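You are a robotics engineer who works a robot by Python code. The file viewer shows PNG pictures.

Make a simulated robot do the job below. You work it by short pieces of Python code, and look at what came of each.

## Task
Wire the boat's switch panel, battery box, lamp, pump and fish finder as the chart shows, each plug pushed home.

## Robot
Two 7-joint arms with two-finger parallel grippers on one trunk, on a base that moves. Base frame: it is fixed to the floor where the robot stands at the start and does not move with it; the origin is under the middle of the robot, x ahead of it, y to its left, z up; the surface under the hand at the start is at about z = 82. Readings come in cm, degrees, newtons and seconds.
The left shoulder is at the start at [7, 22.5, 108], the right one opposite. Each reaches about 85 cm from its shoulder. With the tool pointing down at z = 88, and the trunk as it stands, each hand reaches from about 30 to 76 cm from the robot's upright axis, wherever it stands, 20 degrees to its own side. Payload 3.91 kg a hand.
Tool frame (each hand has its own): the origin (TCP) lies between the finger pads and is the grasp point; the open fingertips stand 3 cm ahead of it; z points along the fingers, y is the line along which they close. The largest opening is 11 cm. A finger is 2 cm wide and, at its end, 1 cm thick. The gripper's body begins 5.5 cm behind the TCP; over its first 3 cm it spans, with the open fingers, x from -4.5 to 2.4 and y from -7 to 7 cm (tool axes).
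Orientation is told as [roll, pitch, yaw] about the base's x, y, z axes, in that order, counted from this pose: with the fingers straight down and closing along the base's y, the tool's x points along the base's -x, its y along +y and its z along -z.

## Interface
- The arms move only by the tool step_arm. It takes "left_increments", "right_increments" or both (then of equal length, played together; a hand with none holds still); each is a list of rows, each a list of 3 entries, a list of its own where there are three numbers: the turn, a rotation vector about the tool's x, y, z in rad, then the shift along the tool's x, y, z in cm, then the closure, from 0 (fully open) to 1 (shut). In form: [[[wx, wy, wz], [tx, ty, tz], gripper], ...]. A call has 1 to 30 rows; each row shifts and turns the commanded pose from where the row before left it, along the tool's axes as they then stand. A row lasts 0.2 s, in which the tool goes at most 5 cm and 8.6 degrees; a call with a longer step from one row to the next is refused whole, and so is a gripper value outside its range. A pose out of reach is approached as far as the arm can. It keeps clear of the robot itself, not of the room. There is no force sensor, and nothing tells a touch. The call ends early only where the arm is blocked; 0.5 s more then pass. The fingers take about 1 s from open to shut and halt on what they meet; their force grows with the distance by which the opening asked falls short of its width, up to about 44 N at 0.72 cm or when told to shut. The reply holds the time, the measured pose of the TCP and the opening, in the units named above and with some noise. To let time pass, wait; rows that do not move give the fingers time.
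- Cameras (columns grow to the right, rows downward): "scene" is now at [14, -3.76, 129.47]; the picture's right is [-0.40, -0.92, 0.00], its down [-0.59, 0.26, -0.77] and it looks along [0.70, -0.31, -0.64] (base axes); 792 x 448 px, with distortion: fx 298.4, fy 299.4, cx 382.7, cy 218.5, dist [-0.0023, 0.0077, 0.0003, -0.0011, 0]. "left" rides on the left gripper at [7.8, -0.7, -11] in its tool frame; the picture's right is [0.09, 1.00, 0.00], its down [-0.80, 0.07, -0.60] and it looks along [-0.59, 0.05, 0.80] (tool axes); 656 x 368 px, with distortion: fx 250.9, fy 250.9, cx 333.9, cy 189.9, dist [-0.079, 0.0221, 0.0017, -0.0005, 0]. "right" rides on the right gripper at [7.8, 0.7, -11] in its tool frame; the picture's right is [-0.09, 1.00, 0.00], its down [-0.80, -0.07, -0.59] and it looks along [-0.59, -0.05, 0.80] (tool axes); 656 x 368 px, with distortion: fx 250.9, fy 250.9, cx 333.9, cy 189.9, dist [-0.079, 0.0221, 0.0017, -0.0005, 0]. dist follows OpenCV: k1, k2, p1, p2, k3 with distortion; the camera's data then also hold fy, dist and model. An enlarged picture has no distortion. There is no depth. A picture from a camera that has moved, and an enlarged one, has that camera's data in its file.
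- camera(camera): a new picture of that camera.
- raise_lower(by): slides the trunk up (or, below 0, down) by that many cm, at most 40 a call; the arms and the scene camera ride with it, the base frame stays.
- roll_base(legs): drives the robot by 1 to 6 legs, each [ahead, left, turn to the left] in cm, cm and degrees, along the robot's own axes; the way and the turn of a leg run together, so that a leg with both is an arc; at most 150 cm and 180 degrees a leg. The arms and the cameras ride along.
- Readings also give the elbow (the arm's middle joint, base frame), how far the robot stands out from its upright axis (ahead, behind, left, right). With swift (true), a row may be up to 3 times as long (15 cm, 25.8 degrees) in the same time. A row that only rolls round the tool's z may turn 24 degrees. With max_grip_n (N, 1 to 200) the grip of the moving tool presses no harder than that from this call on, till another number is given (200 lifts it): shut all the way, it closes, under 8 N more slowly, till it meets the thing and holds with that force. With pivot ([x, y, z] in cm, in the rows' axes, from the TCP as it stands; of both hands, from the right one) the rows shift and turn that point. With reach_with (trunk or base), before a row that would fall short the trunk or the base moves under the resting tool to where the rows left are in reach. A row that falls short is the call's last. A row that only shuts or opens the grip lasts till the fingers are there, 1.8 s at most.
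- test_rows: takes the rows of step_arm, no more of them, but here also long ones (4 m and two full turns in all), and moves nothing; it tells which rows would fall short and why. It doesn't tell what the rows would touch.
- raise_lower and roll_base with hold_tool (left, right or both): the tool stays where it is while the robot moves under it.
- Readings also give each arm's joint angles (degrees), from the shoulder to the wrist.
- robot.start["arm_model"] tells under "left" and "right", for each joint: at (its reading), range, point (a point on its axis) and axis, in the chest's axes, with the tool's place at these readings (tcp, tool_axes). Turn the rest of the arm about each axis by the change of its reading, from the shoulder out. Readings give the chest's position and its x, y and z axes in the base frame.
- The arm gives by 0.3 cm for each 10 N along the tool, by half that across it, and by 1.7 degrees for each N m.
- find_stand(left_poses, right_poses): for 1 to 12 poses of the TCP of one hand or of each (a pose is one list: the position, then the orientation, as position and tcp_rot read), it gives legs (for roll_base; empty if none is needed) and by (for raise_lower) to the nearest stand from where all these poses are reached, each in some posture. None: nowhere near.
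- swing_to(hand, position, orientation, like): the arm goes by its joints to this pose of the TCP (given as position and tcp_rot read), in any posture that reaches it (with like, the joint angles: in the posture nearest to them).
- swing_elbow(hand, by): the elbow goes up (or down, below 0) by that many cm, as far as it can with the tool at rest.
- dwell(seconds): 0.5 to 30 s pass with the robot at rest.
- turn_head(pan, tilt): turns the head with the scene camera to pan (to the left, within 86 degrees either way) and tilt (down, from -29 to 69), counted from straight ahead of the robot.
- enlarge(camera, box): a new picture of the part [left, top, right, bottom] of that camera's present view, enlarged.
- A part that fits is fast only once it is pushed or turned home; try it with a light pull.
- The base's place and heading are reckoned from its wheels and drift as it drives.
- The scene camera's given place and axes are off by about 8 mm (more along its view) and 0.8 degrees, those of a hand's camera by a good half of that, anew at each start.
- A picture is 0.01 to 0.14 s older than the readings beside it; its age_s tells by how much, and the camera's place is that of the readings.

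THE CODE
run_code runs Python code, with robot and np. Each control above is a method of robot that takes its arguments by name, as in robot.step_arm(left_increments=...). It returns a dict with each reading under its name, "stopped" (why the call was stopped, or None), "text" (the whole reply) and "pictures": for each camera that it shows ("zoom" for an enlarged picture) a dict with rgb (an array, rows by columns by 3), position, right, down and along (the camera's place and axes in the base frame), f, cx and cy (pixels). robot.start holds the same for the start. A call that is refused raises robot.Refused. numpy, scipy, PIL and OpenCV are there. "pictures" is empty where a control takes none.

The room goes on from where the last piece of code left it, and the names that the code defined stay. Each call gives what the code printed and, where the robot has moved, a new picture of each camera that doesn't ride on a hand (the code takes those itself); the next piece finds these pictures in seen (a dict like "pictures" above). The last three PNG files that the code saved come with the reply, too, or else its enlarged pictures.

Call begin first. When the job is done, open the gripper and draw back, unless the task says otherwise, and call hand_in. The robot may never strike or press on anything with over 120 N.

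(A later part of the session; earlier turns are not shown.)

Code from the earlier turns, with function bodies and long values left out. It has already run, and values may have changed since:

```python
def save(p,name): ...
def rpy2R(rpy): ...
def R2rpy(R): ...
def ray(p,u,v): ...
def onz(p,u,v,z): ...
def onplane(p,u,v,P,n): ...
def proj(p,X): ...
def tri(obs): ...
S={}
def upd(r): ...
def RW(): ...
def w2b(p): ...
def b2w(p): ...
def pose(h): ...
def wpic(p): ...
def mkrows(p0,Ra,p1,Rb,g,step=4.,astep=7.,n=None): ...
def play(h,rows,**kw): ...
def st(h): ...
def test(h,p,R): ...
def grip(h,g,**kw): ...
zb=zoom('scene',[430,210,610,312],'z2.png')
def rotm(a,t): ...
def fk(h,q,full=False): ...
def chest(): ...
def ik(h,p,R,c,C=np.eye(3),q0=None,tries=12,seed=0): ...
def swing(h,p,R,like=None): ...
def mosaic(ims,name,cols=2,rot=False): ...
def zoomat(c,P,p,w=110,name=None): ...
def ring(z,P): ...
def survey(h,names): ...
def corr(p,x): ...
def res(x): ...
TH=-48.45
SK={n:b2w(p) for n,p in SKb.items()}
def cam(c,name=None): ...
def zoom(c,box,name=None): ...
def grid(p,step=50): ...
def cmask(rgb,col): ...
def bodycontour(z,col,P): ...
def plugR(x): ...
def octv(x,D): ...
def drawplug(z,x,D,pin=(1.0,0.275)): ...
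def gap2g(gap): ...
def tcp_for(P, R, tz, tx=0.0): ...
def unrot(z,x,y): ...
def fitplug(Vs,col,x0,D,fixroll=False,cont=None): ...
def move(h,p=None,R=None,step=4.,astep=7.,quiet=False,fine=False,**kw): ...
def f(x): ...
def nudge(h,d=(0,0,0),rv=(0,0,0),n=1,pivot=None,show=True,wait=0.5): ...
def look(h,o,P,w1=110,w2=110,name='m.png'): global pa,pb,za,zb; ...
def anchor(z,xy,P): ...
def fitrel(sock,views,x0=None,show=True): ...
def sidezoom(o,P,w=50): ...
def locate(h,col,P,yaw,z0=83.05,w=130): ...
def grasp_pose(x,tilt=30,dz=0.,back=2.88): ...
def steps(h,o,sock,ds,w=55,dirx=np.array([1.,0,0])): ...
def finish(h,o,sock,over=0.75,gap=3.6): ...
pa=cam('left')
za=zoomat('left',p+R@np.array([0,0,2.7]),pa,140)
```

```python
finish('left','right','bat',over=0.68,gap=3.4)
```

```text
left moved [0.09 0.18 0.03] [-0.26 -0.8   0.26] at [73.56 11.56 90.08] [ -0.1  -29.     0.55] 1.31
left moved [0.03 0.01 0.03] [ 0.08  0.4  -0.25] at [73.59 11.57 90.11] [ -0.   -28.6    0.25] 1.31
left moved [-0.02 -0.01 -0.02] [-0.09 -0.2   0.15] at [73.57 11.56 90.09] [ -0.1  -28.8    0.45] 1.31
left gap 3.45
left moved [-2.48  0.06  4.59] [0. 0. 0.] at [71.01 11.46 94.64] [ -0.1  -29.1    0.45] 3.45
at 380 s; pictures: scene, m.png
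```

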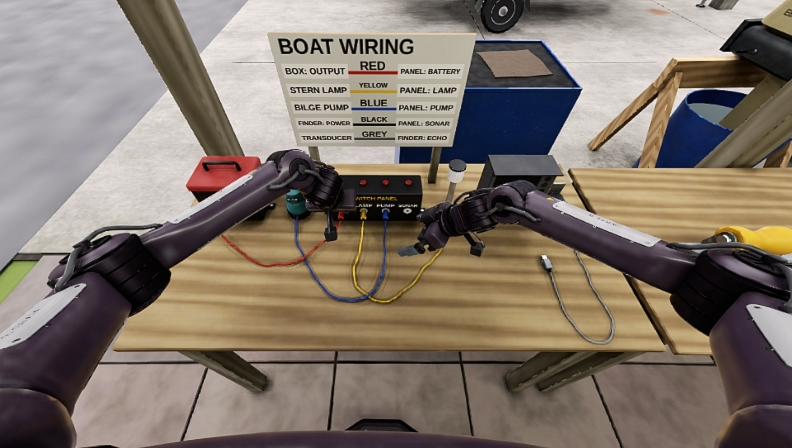

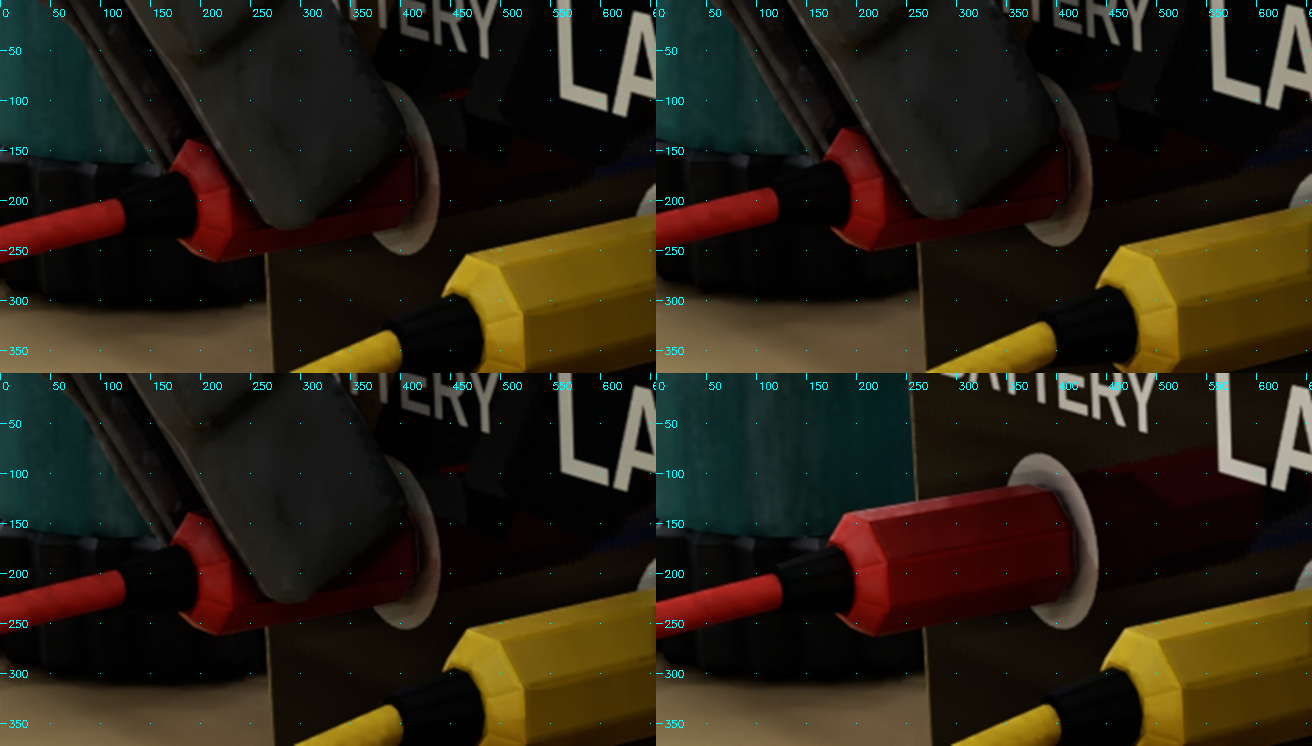

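```python
move('left',[63,10,99],[0,-35,-30],quiet=True)
move('right',[60,-35,98],[0,-25,10],quiet=True)
sc=cam('scene'); G0=onz(sc,546,262,83.05); print(G0)
grip('right',gap2g(5))
move('right',[G0[0]-0.5,G0[1],91],[0,-8,5],quiet=True)
p1=cam('right'); g1=zoomat('right',G0,p1,150)
move('right',[G0[0]-2,G0[1]+1,90],[0,-35,5],quiet=True)
p2=cam('right'); g2=zoomat('right',G0,p2,150)
move('right',[66,-41,88.5],[0,-52,0],quiet=True)
p3=cam('right'); g3=zoomat('right',SK['echo'],p3,60)
grip('left',0.)
move('left',[62,-12,97],[0,-58,-68])
p4=cam('left')
mosaic([grid(g1['rgb'][::-1,::-1]),grid(g2['rgb'][::-1,::-1]),g3['rgb'][::-1,::-1],grid(p4['rgb'][::-1,::-1])],'m.png')
```

```text
[ 62.41 -45.13  83.05]
right gap 4.96
left gap 11.01
left [ 61.72 -11.9   97.  ] [  0.3  -57.9  -68.65] gap 11.01 j [53.7, 22.7, -78.5, 80.2, -24.6, -4.6, 54.6] el [ 36.66  31.83 116.43]
  err 0.3 0.44
at 395 s; pictures: scene, m.png
```

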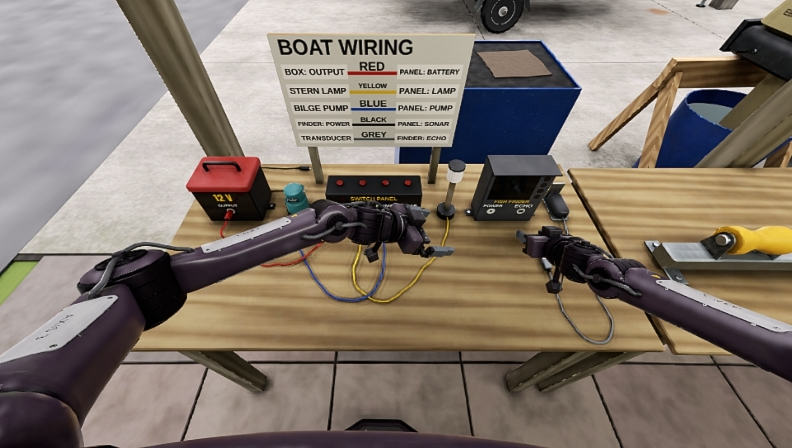

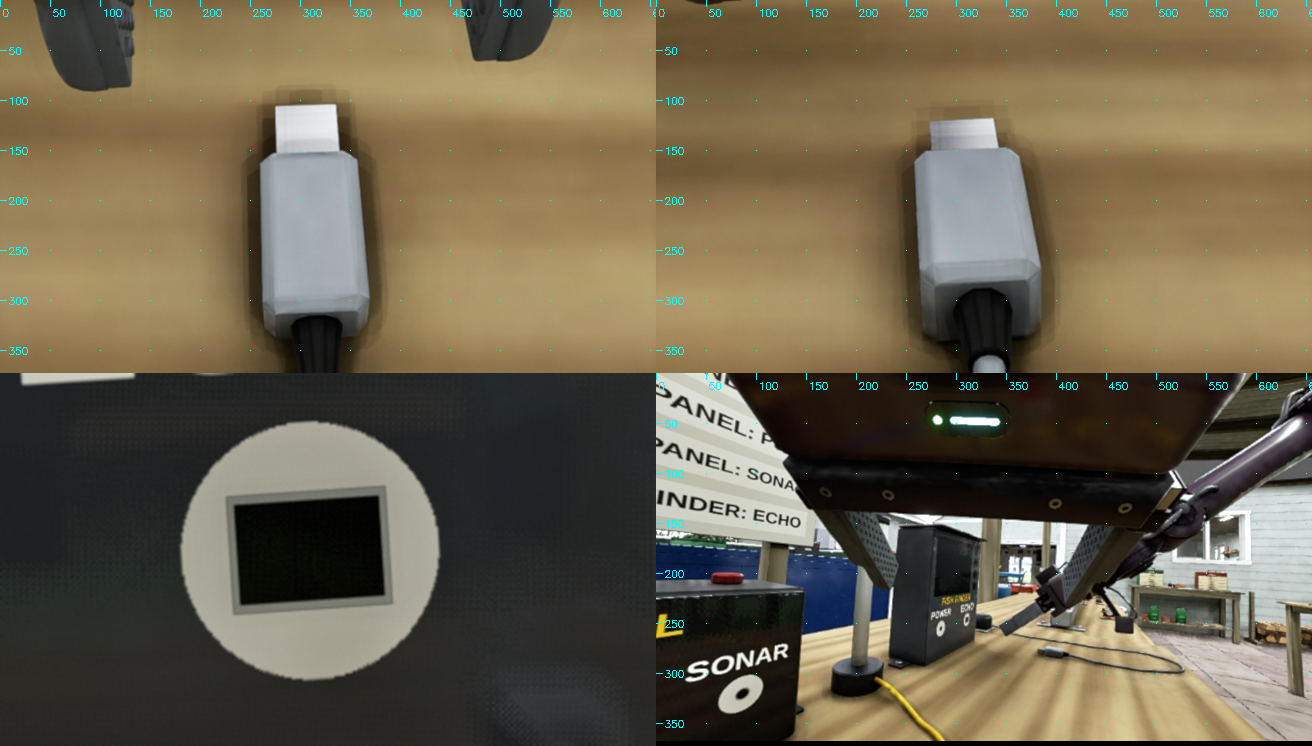

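```python
v=zoomat('left',[76,-30,97],p4,130)
vs=zoom('scene',[470,145,580,230])
mosaic([grid(v['rgb'][::-1,::-1]),grid(vs)],'m.png')
for n,a,b in [('tipL',(275,106),(274,121)),('tipR',(336,104),(337,118)),('frontL',(273,153),(270,151)),('frontR',(343,151),(352,148)),('rearL',(274,297),(278,262)),('rearR',(356,294),(368,258))]:
    print(n,tri([(g1,*unrot(g1,*a)),(g2,*unrot(g2,*b))]))
```

```text
tipL (array([ 63.92, -44.23,  83.15]), [0.04, 0.04])
tipR (array([ 63.95, -45.42,  83.16]), [0.03, 0.03])
frontL (array([ 62.77, -44.18,  83.35]), [0.01, 0.01])
frontR (array([ 62.8 , -45.56,  83.36]), [0.08, 0.08])
rearL (array([ 59.99, -44.27,  83.46]), [0.04, 0.04])
rearR (array([ 60.05, -45.64,  83.46]), [0.03, 0.03])
at 395 s; pictures: m.png
```

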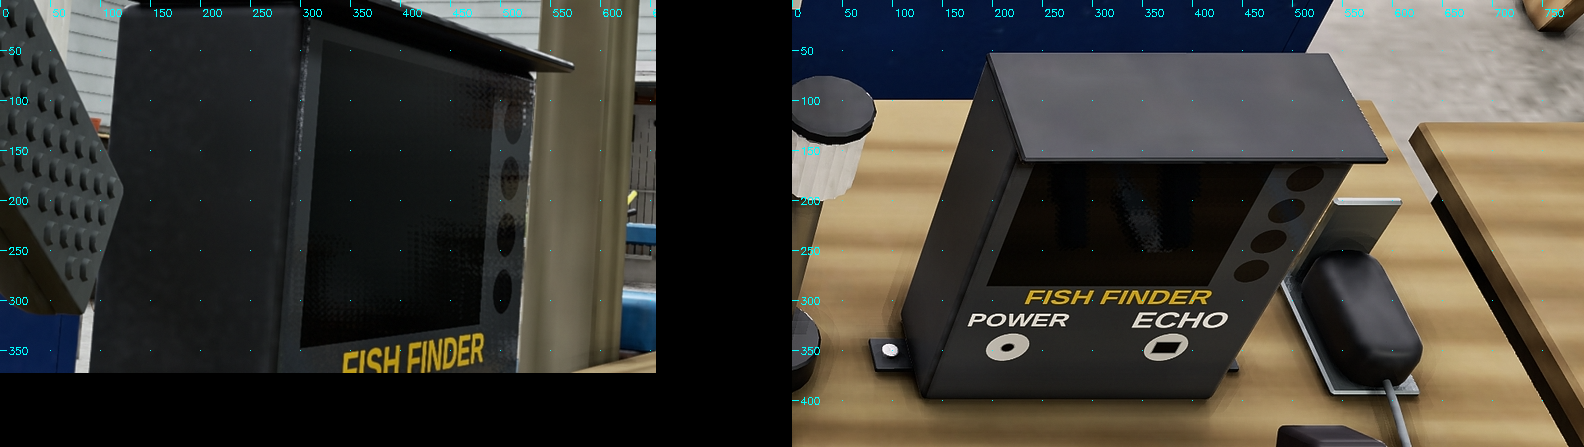

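```python
Pc=onplane(v,*unrot(v,535,78),[76.6,0,0],np.array([1.,0,0])); print('far top corner of front',Pc)
print('hood tip',onplane(v,*unrot(v,574,70),Pc+[0,-0.2,0],np.array([0,1.,0])))
print(tri([(v,*unrot(v,574,68)),(vs,596,160)]))
for t in(30,35,40,45):
    R=rpy2R([0,-t,0]); tcp=np.array([76.6-2.35,0,87.2-0.55])-R@np.array([.85,0,2.95])
    print(t,tcp,[ (tcp+R@np.array(q))[[0,2]] for q in([-4.5,0,-5.5],[-4.5,0,-8.5],[-5.5,0,-11],[-1,0,3],[7.8,0,-11])])
```

```text
far top corner of front [ 76.6  -45.61 101.92]
hood tip [ 74.98 -45.81 102.29]
(array([ 75.22, -46.  , 102.49]), [0.17, 0.17])
30 [73.51  0.   89.63] [array([74.66, 96.64]), array([73.16, 99.24]), array([ 72.77, 101.91]), array([75.88, 87.53]), array([61.26, 95.26])]
35 [73.25  0.   89.55] [array([73.79, 96.64]), array([72.07, 99.1 ]), array([ 71.45, 101.72]), array([75.79, 87.67]), array([60.56, 94.09])]
40 [73.    0.   89.46] [array([72.92, 96.56]), array([70.99, 98.86]), array([ 70.15, 101.42]), array([75.7, 87.8]), array([59.96, 92.87])]
45 [72.77  0.   89.34] [array([72.06, 96.41]), array([69.94, 98.53]), array([ 68.88, 101.  ]), array([75.59, 87.92]), array([59.47, 91.6 ])]
at 395 s; pictures: none, as the robot has not moved
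```

```python
xg=np.array([62.79,-44.87,83.0,1.6,0,0])
pg,Rg=grasp_pose(xg,tilt=32); print(pg)
move('right',pg+[0,0,3],Rg,quiet=True)
move('left',[61,-21,90],[0,-45,-85])
move('right',pg+[0,0,0.7],Rg)
look('right','left',xg[:3]+[-1.2,0,0.5],150,80)
```

```text
[ 59.6  -44.96  85.4 ]
left [ 61.09 -21.12  90.08] [  0.   -45.3  -84.95] gap 11.01 j [61.8, -7.8, -88.5, 38.5, -37.5, 10.8, 45.1] el [ 39.27  16.03 119.22]
  err 0.17 0.3
right [ 59.43 -44.87  86.19] [ -0.1  -32.     1.45] gap 4.96 j [44.0, 69.3, -77.3, 81.2, -24.1, -11.2, 88.4] el [ 21.06 -49.84 124.38]
  err 0.21 0.22
at 400 s; pictures: scene, m.png
```

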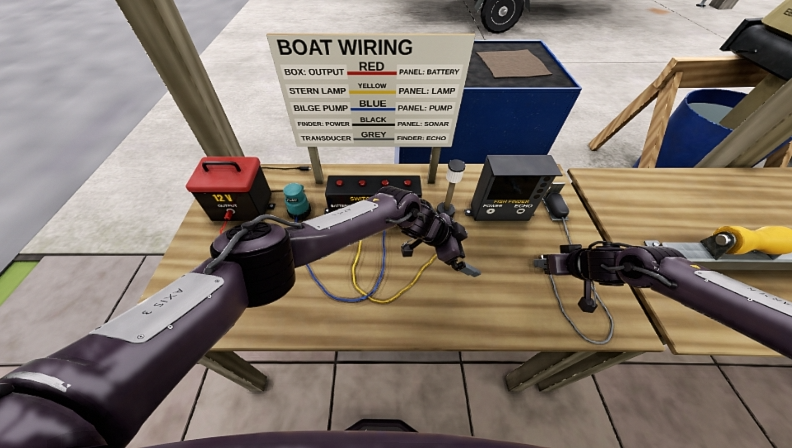

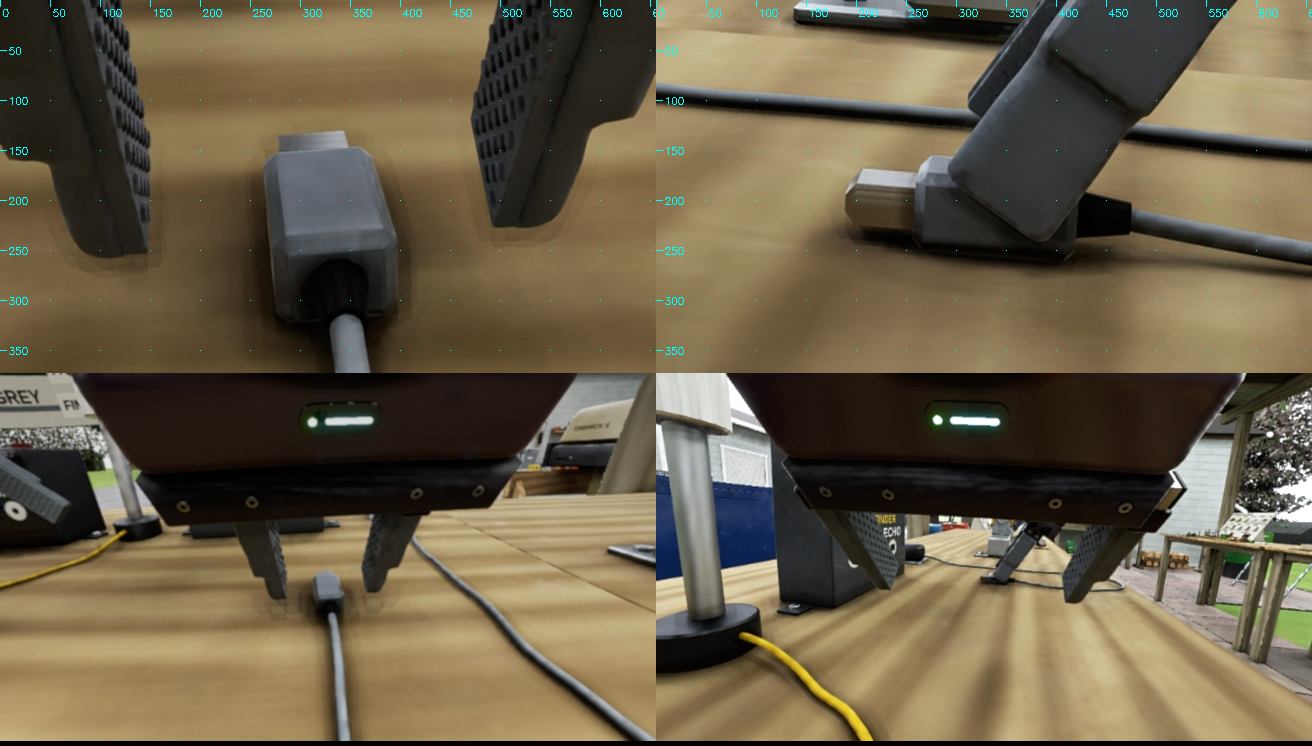

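```python
p,R=pose('right')
cn=onplane(zb,*unrot(zb,388,240),p+R[:,1]*3.1,R[:,1]); bt=onplane(zb,*unrot(zb,388,258),p+R[:,1]*0.75,R[:,1]); tp=onplane(zb,*unrot(zb,275,176),p+R[:,1]*0.7,R[:,1])
print(cn,bt,tp)
dz=-(cn[2]-bt[2]-0.14); print(dz)
nudge('right',[0.12,-0.03,dz],n=2)
z0=sidezoom('left',xg[:3]+[-1.2,0,0.5],80)
grip('right',1.0); upd(robot.dwell(seconds=0.5)); st('right')
z1=sidezoom('left',xg[:3]+[-1.2,0,0.5],80)
nudge('right',[0,0,4.0],n=3)
p,R=pose('right')
look('right','left',p+R@np.array([0,0,2.7]),140,70)
mosaic([grid(za['rgb'][::-1,::-1]),grid(zb['rgb'][::-1,::-1]),z0['rgb'][::-1,::-1],z1['rgb'][::-1,::-1]],'m.png')
```

```text
[ 60.21 -41.76  83.27] [ 60.24 -44.11  82.29] [ 62.4  -44.1   83.63]
-0.8408196745033513
right moved [ 0.03 -0.18 -0.99] [-0.08 -0.   -0.05] at [ 59.46 -45.05  85.2 ] [ -0.2  -32.     1.45] 4.96
right gap 1.67
right [ 59.59 -45.1   85.29] [ -0.   -31.9    1.35] gap 1.67 j [43.5, 68.0, -77.4, 79.3, -23.6, -10.6, 87.9] el [ 21.74 -49.29 124.04]
right moved [-0.06 -0.    3.78] [0. 0. 0.] at [ 59.53 -45.11  89.07] [ -0.   -31.9    1.35] 1.67
at 404 s; pictures: scene, m.png
```

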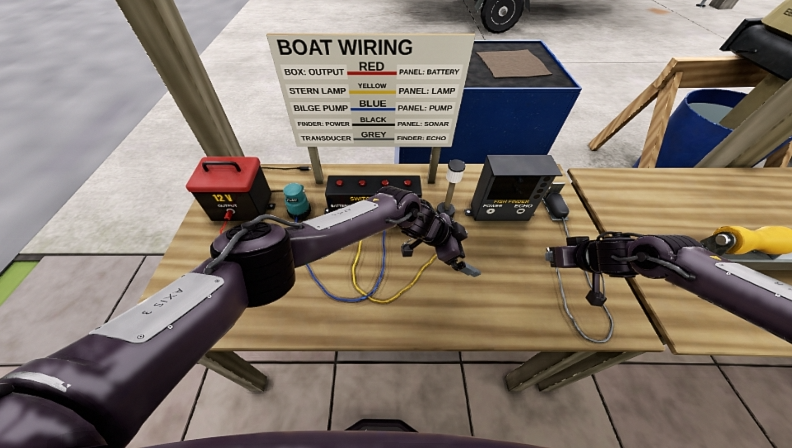

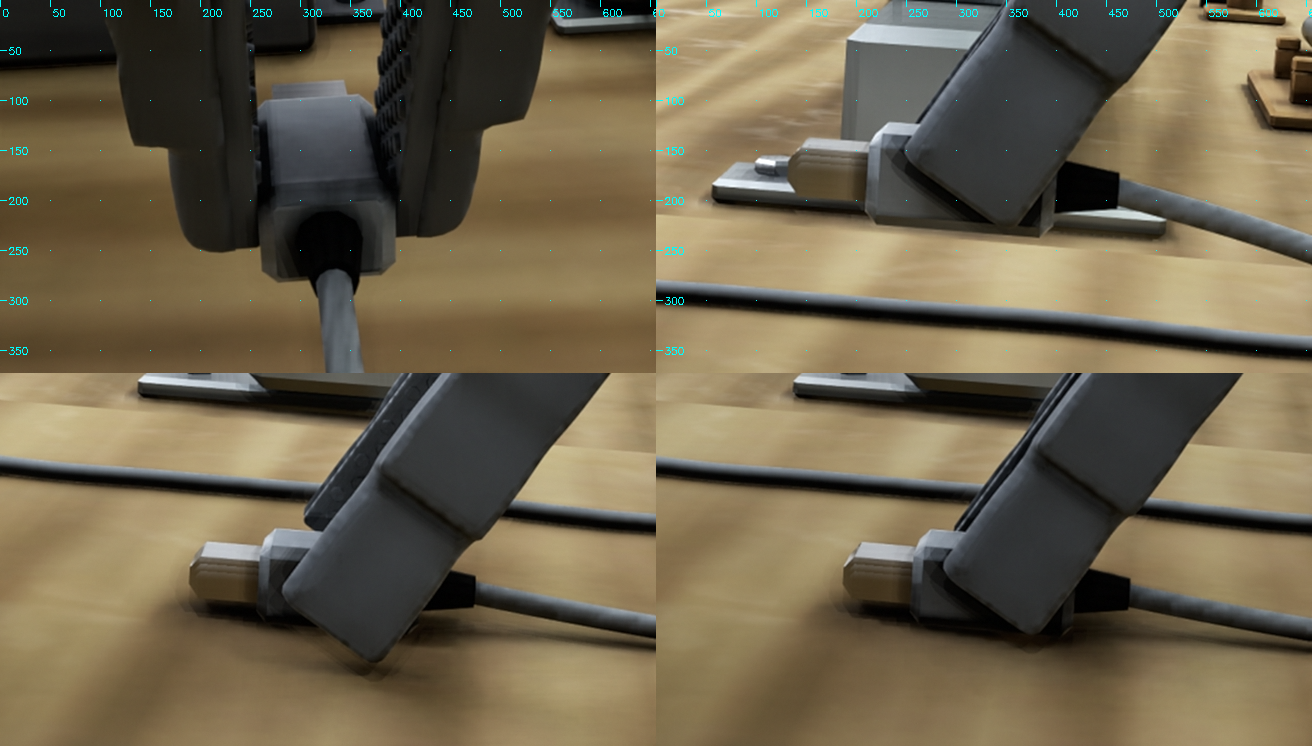

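```python
p,R=pose('right')
t0=onplane(zb,*unrot(zb,133,171),p+R[:,1]*0.6,R[:,1])-R[:,1]*0.6; t1=onplane(zb,*unrot(zb,463,191),p,R[:,1])
ax=t0-t1; pit=np.degrees(np.arctan2(ax[2],np.hypot(*ax[:2]))); tipG=R.T@(t0-p); print(t0,t1,tipG,pit)
SK['echo'][0]=76.6
Rg=rpy2R([0,-31.9+pit,0])
move('right',SK['echo']+[-3.5,0,0.3]-Rg@tipG,Rg,step=2.,quiet=True)
move('left',[63,-20,90],[0,-45,-70])
move('right',SK['echo']+[-1.1,0,0]-Rg@tipG,Rg,step=1)
look('right','left',SK['echo']+[-1.2,0,0],120,70)
```

```text
[ 63.93 -45.    86.82] [ 58.65 -45.13  86.8 ] [-2.54 -0.    4.23] 0.2816377357170738
left [ 63.03 -20.24  90.13] [ -0.1  -45.   -70.25] gap 11.01 j [59.1, -2.9, -86.0, 47.7, -31.4, -2.8, 55.2] el [ 38.98  18.71 117.71]
  err 0.27 0.33
right [ 71.18 -41.05  89.51] [ -0.1  -31.7    0.25] gap 1.67 j [57.1, 50.1, -75.3, 59.7, -37.0, -12.4, 86.8] el [ 30.3  -44.18 122.33]
  err 0.08 0.23
at 410 s; pictures: scene, m.png
```

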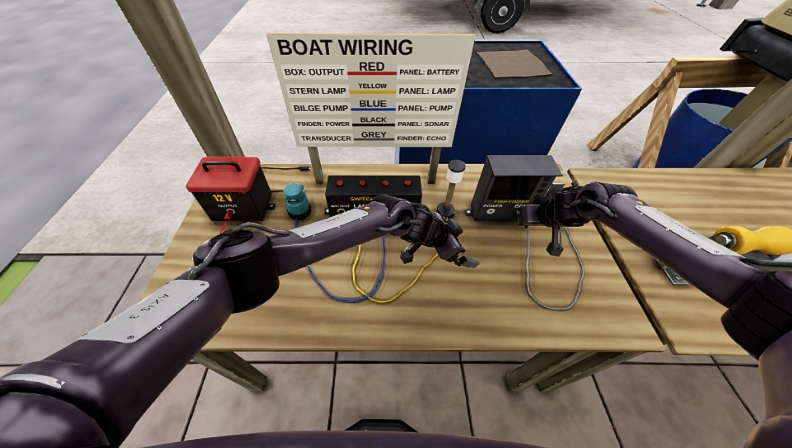

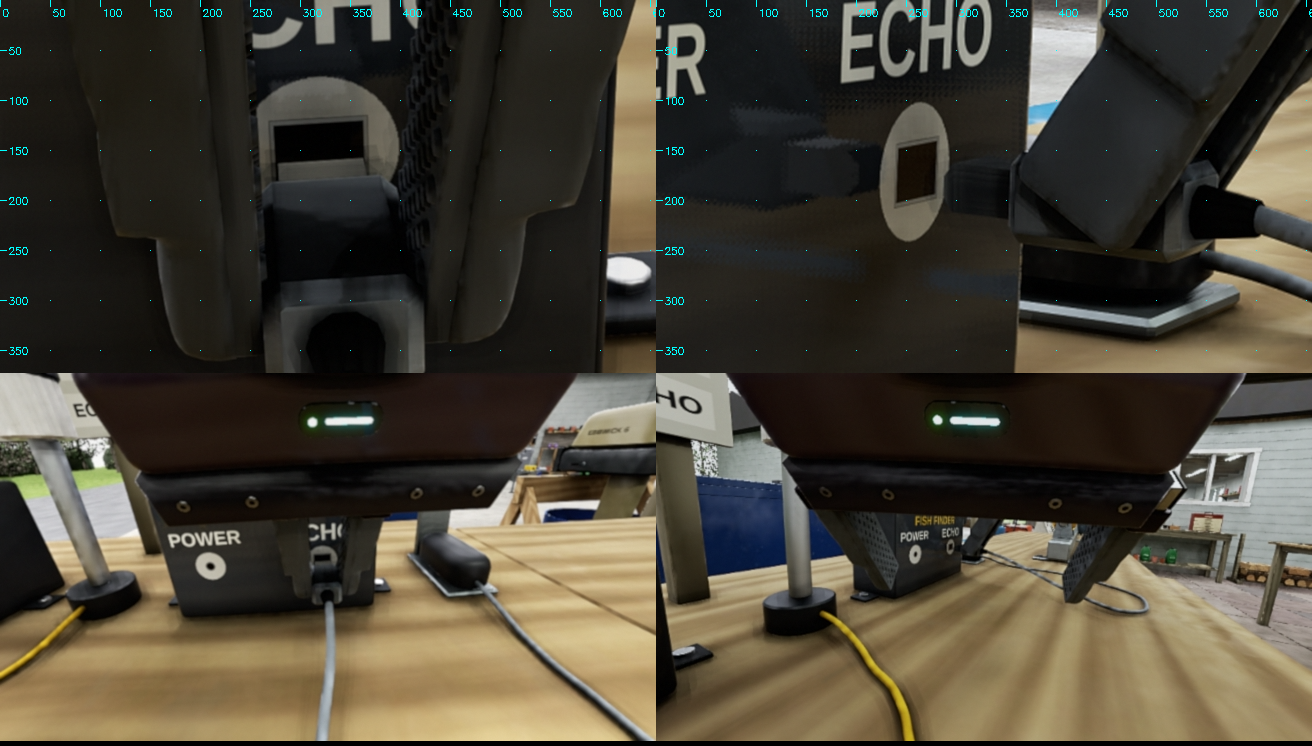

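```python
def br(im,g=0.55): return (255*(im/255.)**g).astype(np.uint8)
def look(h,o,P,w1=110,w2=110,name='m.png',g=0.6):
    global pa,pb,za,zb
    pa=cam(h); pb=cam(o)
    za=zoomat(h,P,pa,w1); zb=zoomat(o,P,pb,w2)
    mosaic([grid(br(za['rgb'][::-1,::-1],g)),grid(br(zb['rgb'][::-1,::-1],g)),pa['rgb'][::-1,::-1],pb['rgb'][::-1,::-1]],name)
nudge('right',[0.7,-0.04,0.08],n=2)
look('right','left',SK['echo']+[-0.6,0,0],80,50)
```

```text
right moved [ 0.78 -0.07  0.18] [0. 0. 0.] at [ 71.96 -41.12  89.69] [ -0.1  -31.7    0.25] 1.67
at 411 s; pictures: scene, m.png
```

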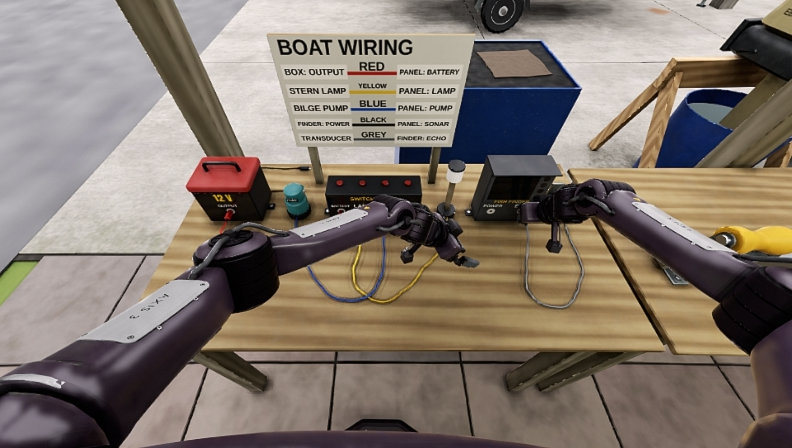

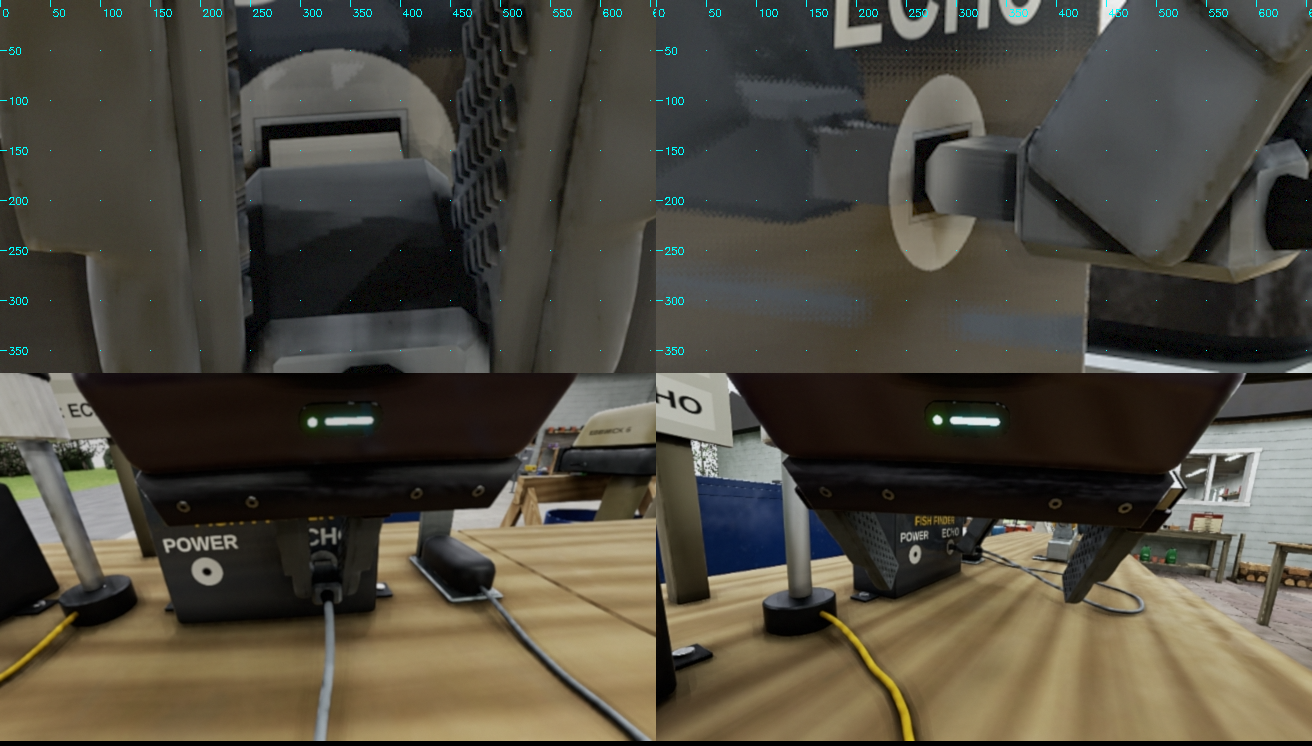

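```python
def steps(h,o,sock,ds,w=55,dirx=np.array([1.,0,0])):
    ims=[]
    for d in ds:
        nudge(h,d*dirx if np.isscalar(d) else d,n=2)
        ims.append(grid(br(sidezoom(o,SK[sock]+[-1.3,0,0],w)['rgb'][::-1,::-1],0.65)))
    mosaic(ims,'m.png'); return ims
steps('right','left','echo',[[0.1,0,-0.04],0.4,0.4]);
```

```text
right moved [ 0.    0.   -0.01] [0. 0. 0.] at [ 71.96 -41.12  89.68] [ -0.1  -31.7    0.25] 1.67
right moved [ 0.37  0.02 -0.09] [-0.09  0.3  -0.15] at [ 72.34 -41.1   89.59] [ -0.2  -31.4    0.15] 1.67
right moved [ 0.33 -0.11  0.06] [0. 0. 0.] at [ 72.67 -41.21  89.65] [ -0.2  -31.4    0.15] 1.67
at 415 s; pictures: scene, m.png
```

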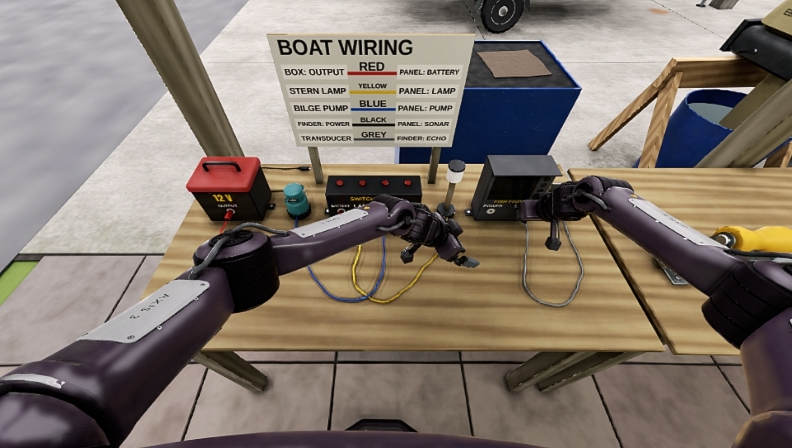

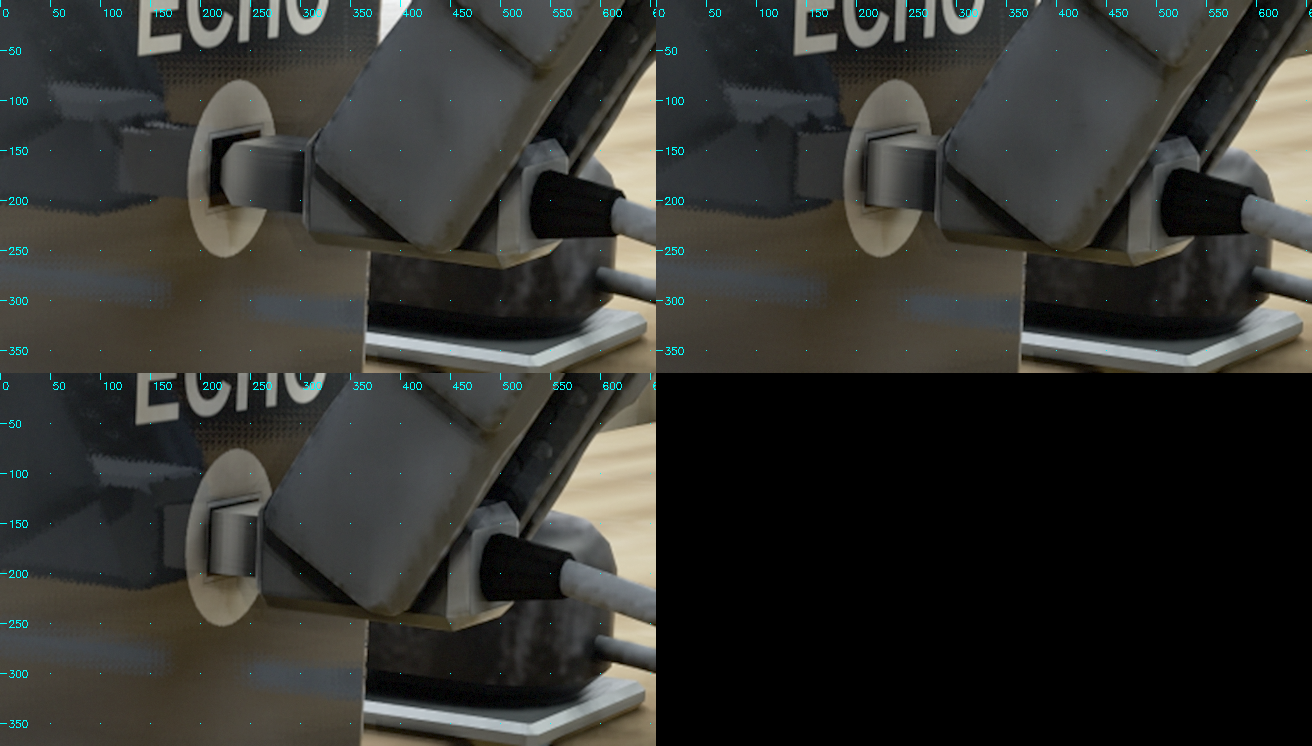

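```python
steps('right','left','echo',[0.45,0.35,0.25,0.2]);
```

```text
right moved [ 0.31  0.1  -0.15] [-0.09  0.2  -0.05] at [ 72.98 -41.11  89.5 ] [ -0.3  -31.2    0.15] 1.67
right moved [ 0.09 -0.08  0.05] [0.08 0.3  0.35] at [ 73.07 -41.19  89.55] [ -0.2  -30.9    0.45] 1.67
right moved [ 0.3   0.05 -0.03] [-0.   0.  -0.1] at [ 73.38 -41.14  89.52] [ -0.2  -30.9    0.35] 1.67
right moved [0.01 0.   0.01] [-0.09  0.1  -0.15] at [ 73.39 -41.14  89.53] [ -0.3  -30.8    0.25] 1.67
at 419 s; pictures: scene, m.png
```

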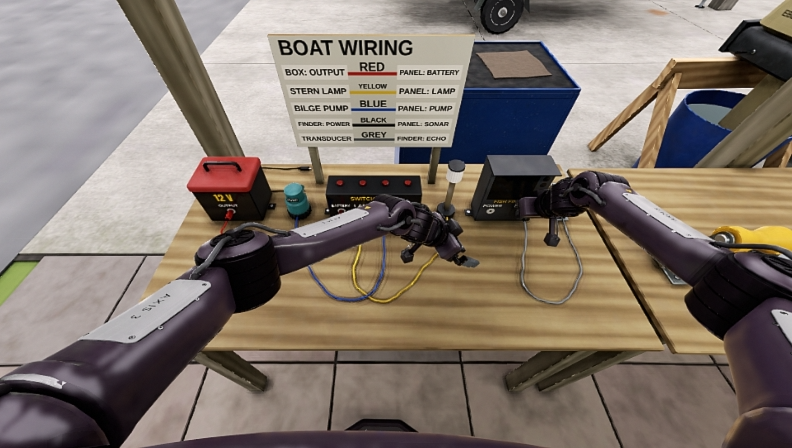

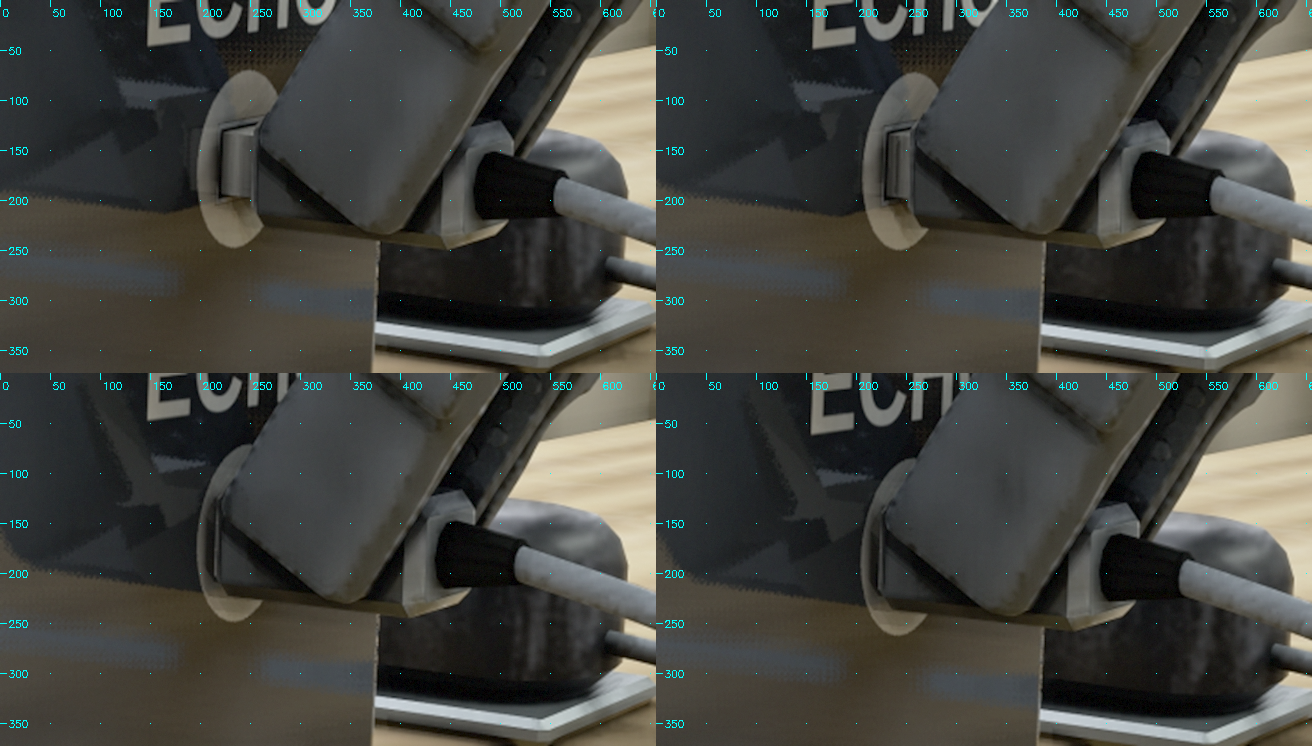

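```python
nudge('right',[0.1,0,0])
finish('right','left','echo',over=0.73,gap=4.0)
```

```text
right moved [ 0.01 -0.01  0.01] [-0.   0.3  0.2] at [ 73.4  -41.15  89.54] [ -0.3  -30.5    0.45] 1.67
right moved [-0.04  0.02 -0.05] [ 0.01 -0.9  -0.2 ] at [ 73.36 -41.13  89.49] [ -0.3  -31.4    0.25] 1.67
right moved [ 0.01 -0.01  0.02] [ 0.08  0.3  -0.05] at [ 73.38 -41.14  89.51] [ -0.2  -31.1    0.15] 1.67
right moved [-0.01  0.01 -0.01] [ 0.  -0.1  0. ] at [ 73.37 -41.13  89.5 ] [ -0.2  -31.2    0.15] 1.67
right gap 3.95
right moved [-2.46  0.33  4.41] [0. 0. 0.] at [ 71.04 -41.    94.15] [ -0.2  -31.7    0.15] 3.95
at 427 s; pictures: scene, m.png
```

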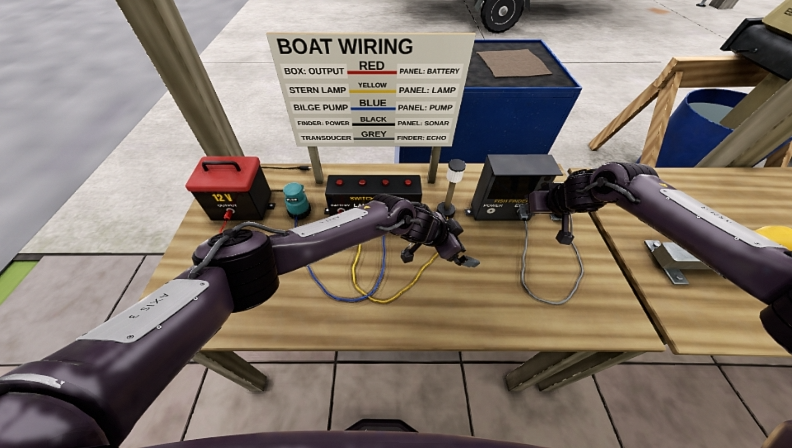

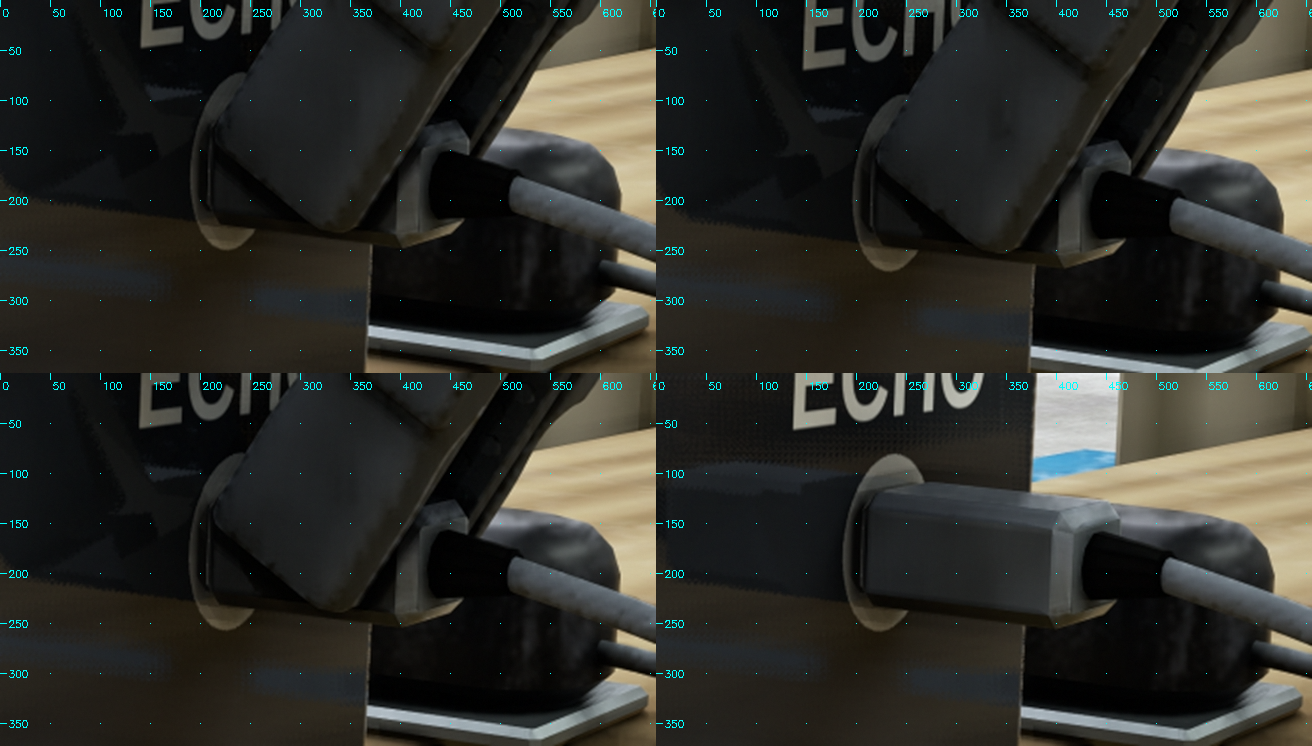

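```python
move('right',[62,-38,102],[0,-35,0],quiet=True)
move('left',[58,0,102],[0,-40,-40],quiet=True)
move('left',[50,24,108],[0,-35,0])
move('right',[50,-24,108],[0,-35,0])
sfront=cam('scene'); zf=zoom('scene',[180,120,340,210])
upd(robot.turn_head(pan=50,tilt=45))
a=cam('scene','a.png')
save(zf,'z.png')
upd(robot.turn_head(pan=25,tilt=35))
```

```text
left [ 50.28  23.84 107.92] [ -0.1  -35.    -0.15] gap 11.01 j [57.1, 72.6, -60.4, 136.3, -75.4, -38.3, 144.2] el [ 23.33  50.66 128.1 ]
  err 0.34 0.22
right [ 49.87 -24.   108.26] [ -0.4  -35.     0.35] gap 3.95 j [62.0, 72.1, -65.1, 135.8, -74.4, -37.2, 143.0] el [ 22.73 -50.6  128.9 ]
  err 0.29 0.35
at 440 s; pictures: scene, a.png, z.png
```

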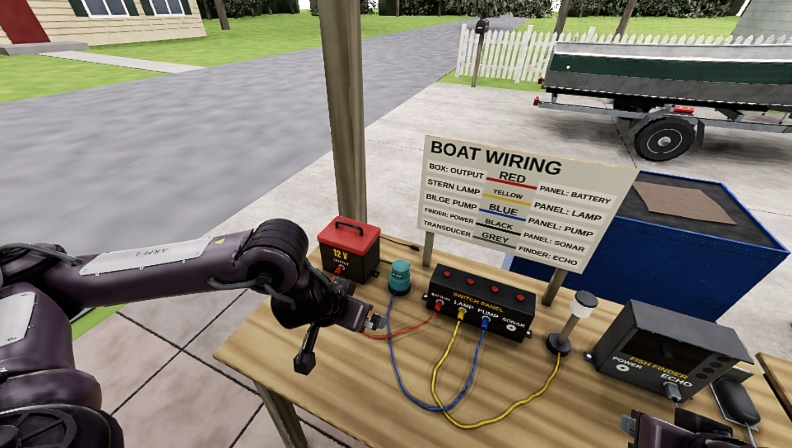

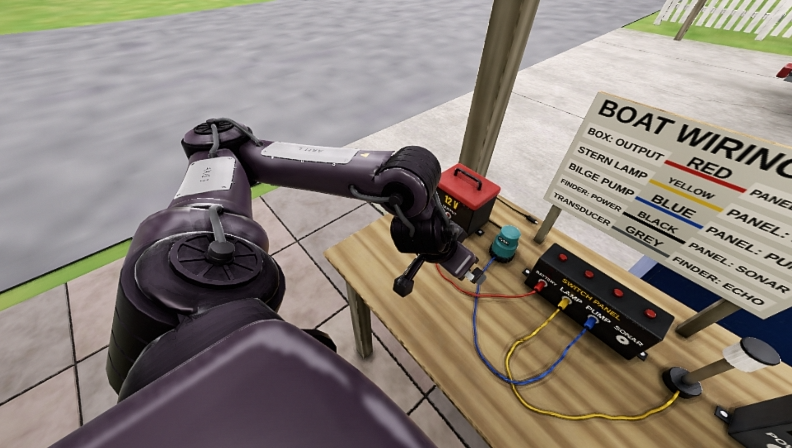

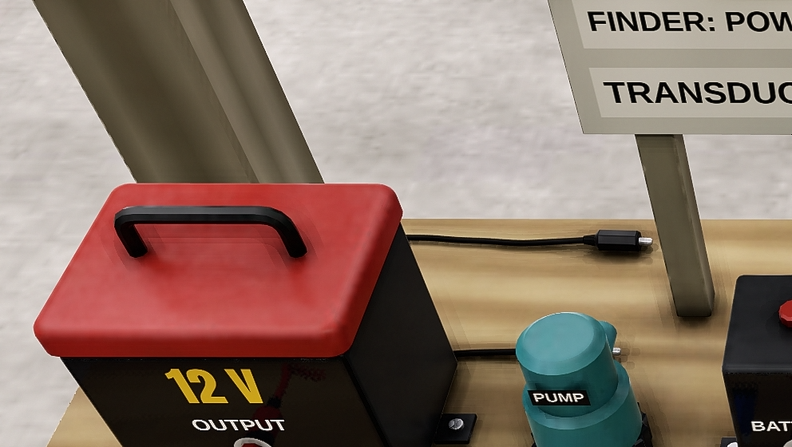

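```python
s3=wpic(seen['scene'])
for n,(u,v) in dict(grass1=(0,300),grass2=(262,194),tile_conc1=(278,186),tile_conc2=(340,203)).items(): print(n,onz(a,u,v,0))
for n,(u,v) in dict(tile_conc=(200,290),tile_conc2=(235,290),grass=(100,318)).items(): print(n,onz(s3,u,v,0))
print('plug1',onz(zf,620,240,83),'tip2',onz(zf,620,352,83),'far edge',onz(zf,550,220,82.3),'chartpost',onz(zf,695,317,82.3))
print('chart corner',onplane(zf,583,133,onz(zf,695,317,82.3),np.array([1.,0,0])))
for nm,(u,v) in dict(lid_fl=(36,335),lid_fr=(356,335),lid_rr=(400,200),lid_rl=(115,186)).items(): print(nm,onz(zf,u,v,96))
for X in(106,112,120): print(X,onplane(zf,135,183,[X,0,0],np.array([1.,0,0])),onplane(zf,323,183,[X,0,0],np.array([1.,0,0])))
```

```text
grass1 [-87.48 216.17   0.  ]
grass2 [ 63.64 206.37   0.  ]
tile_conc1 [ 77.89 207.2    0.  ]
tile_conc2 [104.03 157.     0.  ]
tile_conc [ 95.24 172.58   0.  ]
tile_conc2 [104.76 151.05   0.  ]
grass [ 55.2  209.05   0.  ]
plug1 [102.26  26.34  83.  ] tip2 [90.89 24.64 83.  ] far edge [105.4   32.07  82.3 ] chartpost [94.93 20.23 82.3 ]
chart corner [94.93 24.58 97.71]
lid_fl [79.59 52.39 96.  ]
lid_fr [79.3 34.8 96. ]
lid_rr [90.86 35.22 96.  ]
lid_rl [92.47 52.79 96.  ]
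106 [106.    61.08  85.59] [106.    47.72  85.42]
112 [112.    65.33  80.88] [112.    51.04  80.7 ]
120 [120.    71.    74.61] [120.    55.46  74.4 ]
at 440 s; pictures: none, as the robot has not moved
```

```python
def basew():
    x,y,h=S['robot x, y, heading']; p=b2w([x,y,0]); return p[:2],h-TH
def drive(*wps):
    p,h=basew(); legs=[]
    for x,y,hh in wps:
        d=np.array([x,y])-p; c,s=np.cos(np.radians(h)),np.sin(np.radians(h))
        if np.linalg.norm(d)>0.3: legs.append([float(c*d[0]+s*d[1]),float(-s*d[0]+c*d[1]),0.])
        if abs(hh-h)>0.3: legs.append([0.,0.,float(hh-h)])
        p=np.array([x,y],float);h=hh
    r=upd(robot.roll_base(legs=legs)); print(basew(),S['stands out'])
    if 'bump' in r['text'] or r['stopped']: print(r['text'])
print(basew())
upd(robot.raise_lower(by=8))
drive((2,0,0),(2,102,-45),(35,102,-45))
upd(robot.turn_head(pan=0,tilt=40))
```

```text
(array([5.87, 0.04]), -0.8499999999999943)
(array([ 35.01, 102.13]), -44.349999999999994) [46.7, 26.5, 57.8, 57.4]
at 454 s; pictures: scene
```

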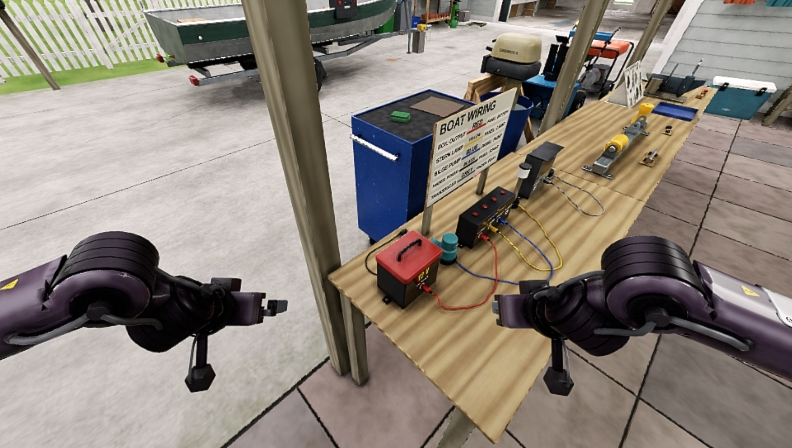

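```python
s4=wpic(seen['scene']); z4=zoom('scene',[310,200,490,320],'z.png')
for n,(u,v) in dict(tbl_corner=(327,277),tbl_near=(494,438),plug1=(404,231),ubottom=(366,265),out=(424,289)).items(): print(n,onz(s4,u,v,82.3))
print('post foot',onz(s4,334,372,0),onz(s4,340,376,0),onz(s4,350,372,0))
print('tile edge',onz(s4,225,447,0),onz(s4,325,362,0))
# post edges against the front view
for v in(100,200,260):
    for u in ({100:(264,312),200:(296,329),260:(312,340)}[v]):
        print(v,u,[onplane(s4,u,v,[X,0,0],np.array([1.,0,0])) for X in(104,112)])
```

```text
tbl_corner [104.62  60.28  82.3 ]
tbl_near [42.16 60.43 82.3 ]
plug1 [101.94  24.91  82.3 ]
ubottom [99.37 47.37 82.3 ]
out [78.64 40.68 82.3 ]
post foot [111.87  62.57   0.  ] [108.09  61.56   0.  ] [106.01  56.58   0.  ]
tile edge [120.07 116.08   0.  ] [119.39  62.89   0.  ]
100 264 [array([104.  ,  66.85, 142.32]), array([112.  ,  63.45, 139.59])]
100 312 [array([104.  ,  56.25, 139.84]), array([112.  ,  51.4 , 136.76])]
200 296 [array([104.  ,  65.12, 117.33]), array([112.  ,  61.48, 111.17])]
200 329 [array([104.  ,  55.61, 112.38]), array([112.  ,  50.67, 105.55])]
260 312 [array([104.  ,  64.48,  94.53]), array([112.  ,  60.76,  85.25])]
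260 340 [array([104.  ,  54.7 ,  86.91]), array([112.  ,  49.64,  76.59])]
at 454 s; pictures: z.png
```

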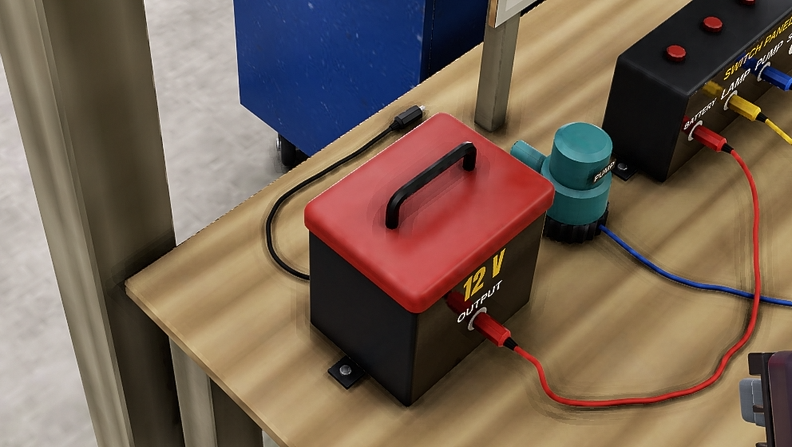

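```python
def rob(p):
    b,h=basew(); c,s=np.cos(np.radians(h)),np.sin(np.radians(h)); return np.array([b[0]+c*p[0]-s*p[1],b[1]+s*p[0]+c*p[1],p[2]])
move('left',rob([40,42,114]),[0,-35,-44+15])
drive((76,94,-44.4),(76,94,-60))
st('left');st('right')
upd(robot.turn_head(pan=-5,tilt=48))
```

```text
left [ 92.86 104.28 114.  ] [  0.   -35.   -28.85] gap 11.01 j [51.8, 109.0, -70.4, 133.8, -41.4, -25.4, 124.7] el [ 71.59 138.15 146.26]
  err 0.12 0.15
(array([76.48, 92.87]), -60.45) [46.6, 26.5, 58.4, 57.5]
left [132.89  79.38 114.05] [  0.1  -35.   -44.85] gap 11.01 j [51.8, 109.0, -70.4, 133.8, -41.4, -25.4, 124.7] el [121.97 117.67 146.4 ]
right [ 78.08  43.02 116.11] [ -0.4  -35.   -59.15] gap 3.95 j [66.1, 72.4, -68.7, 136.0, -74.3, -36.2, 143.9] el [ 41.42  52.91 137.01]
at 462 s; pictures: scene
```

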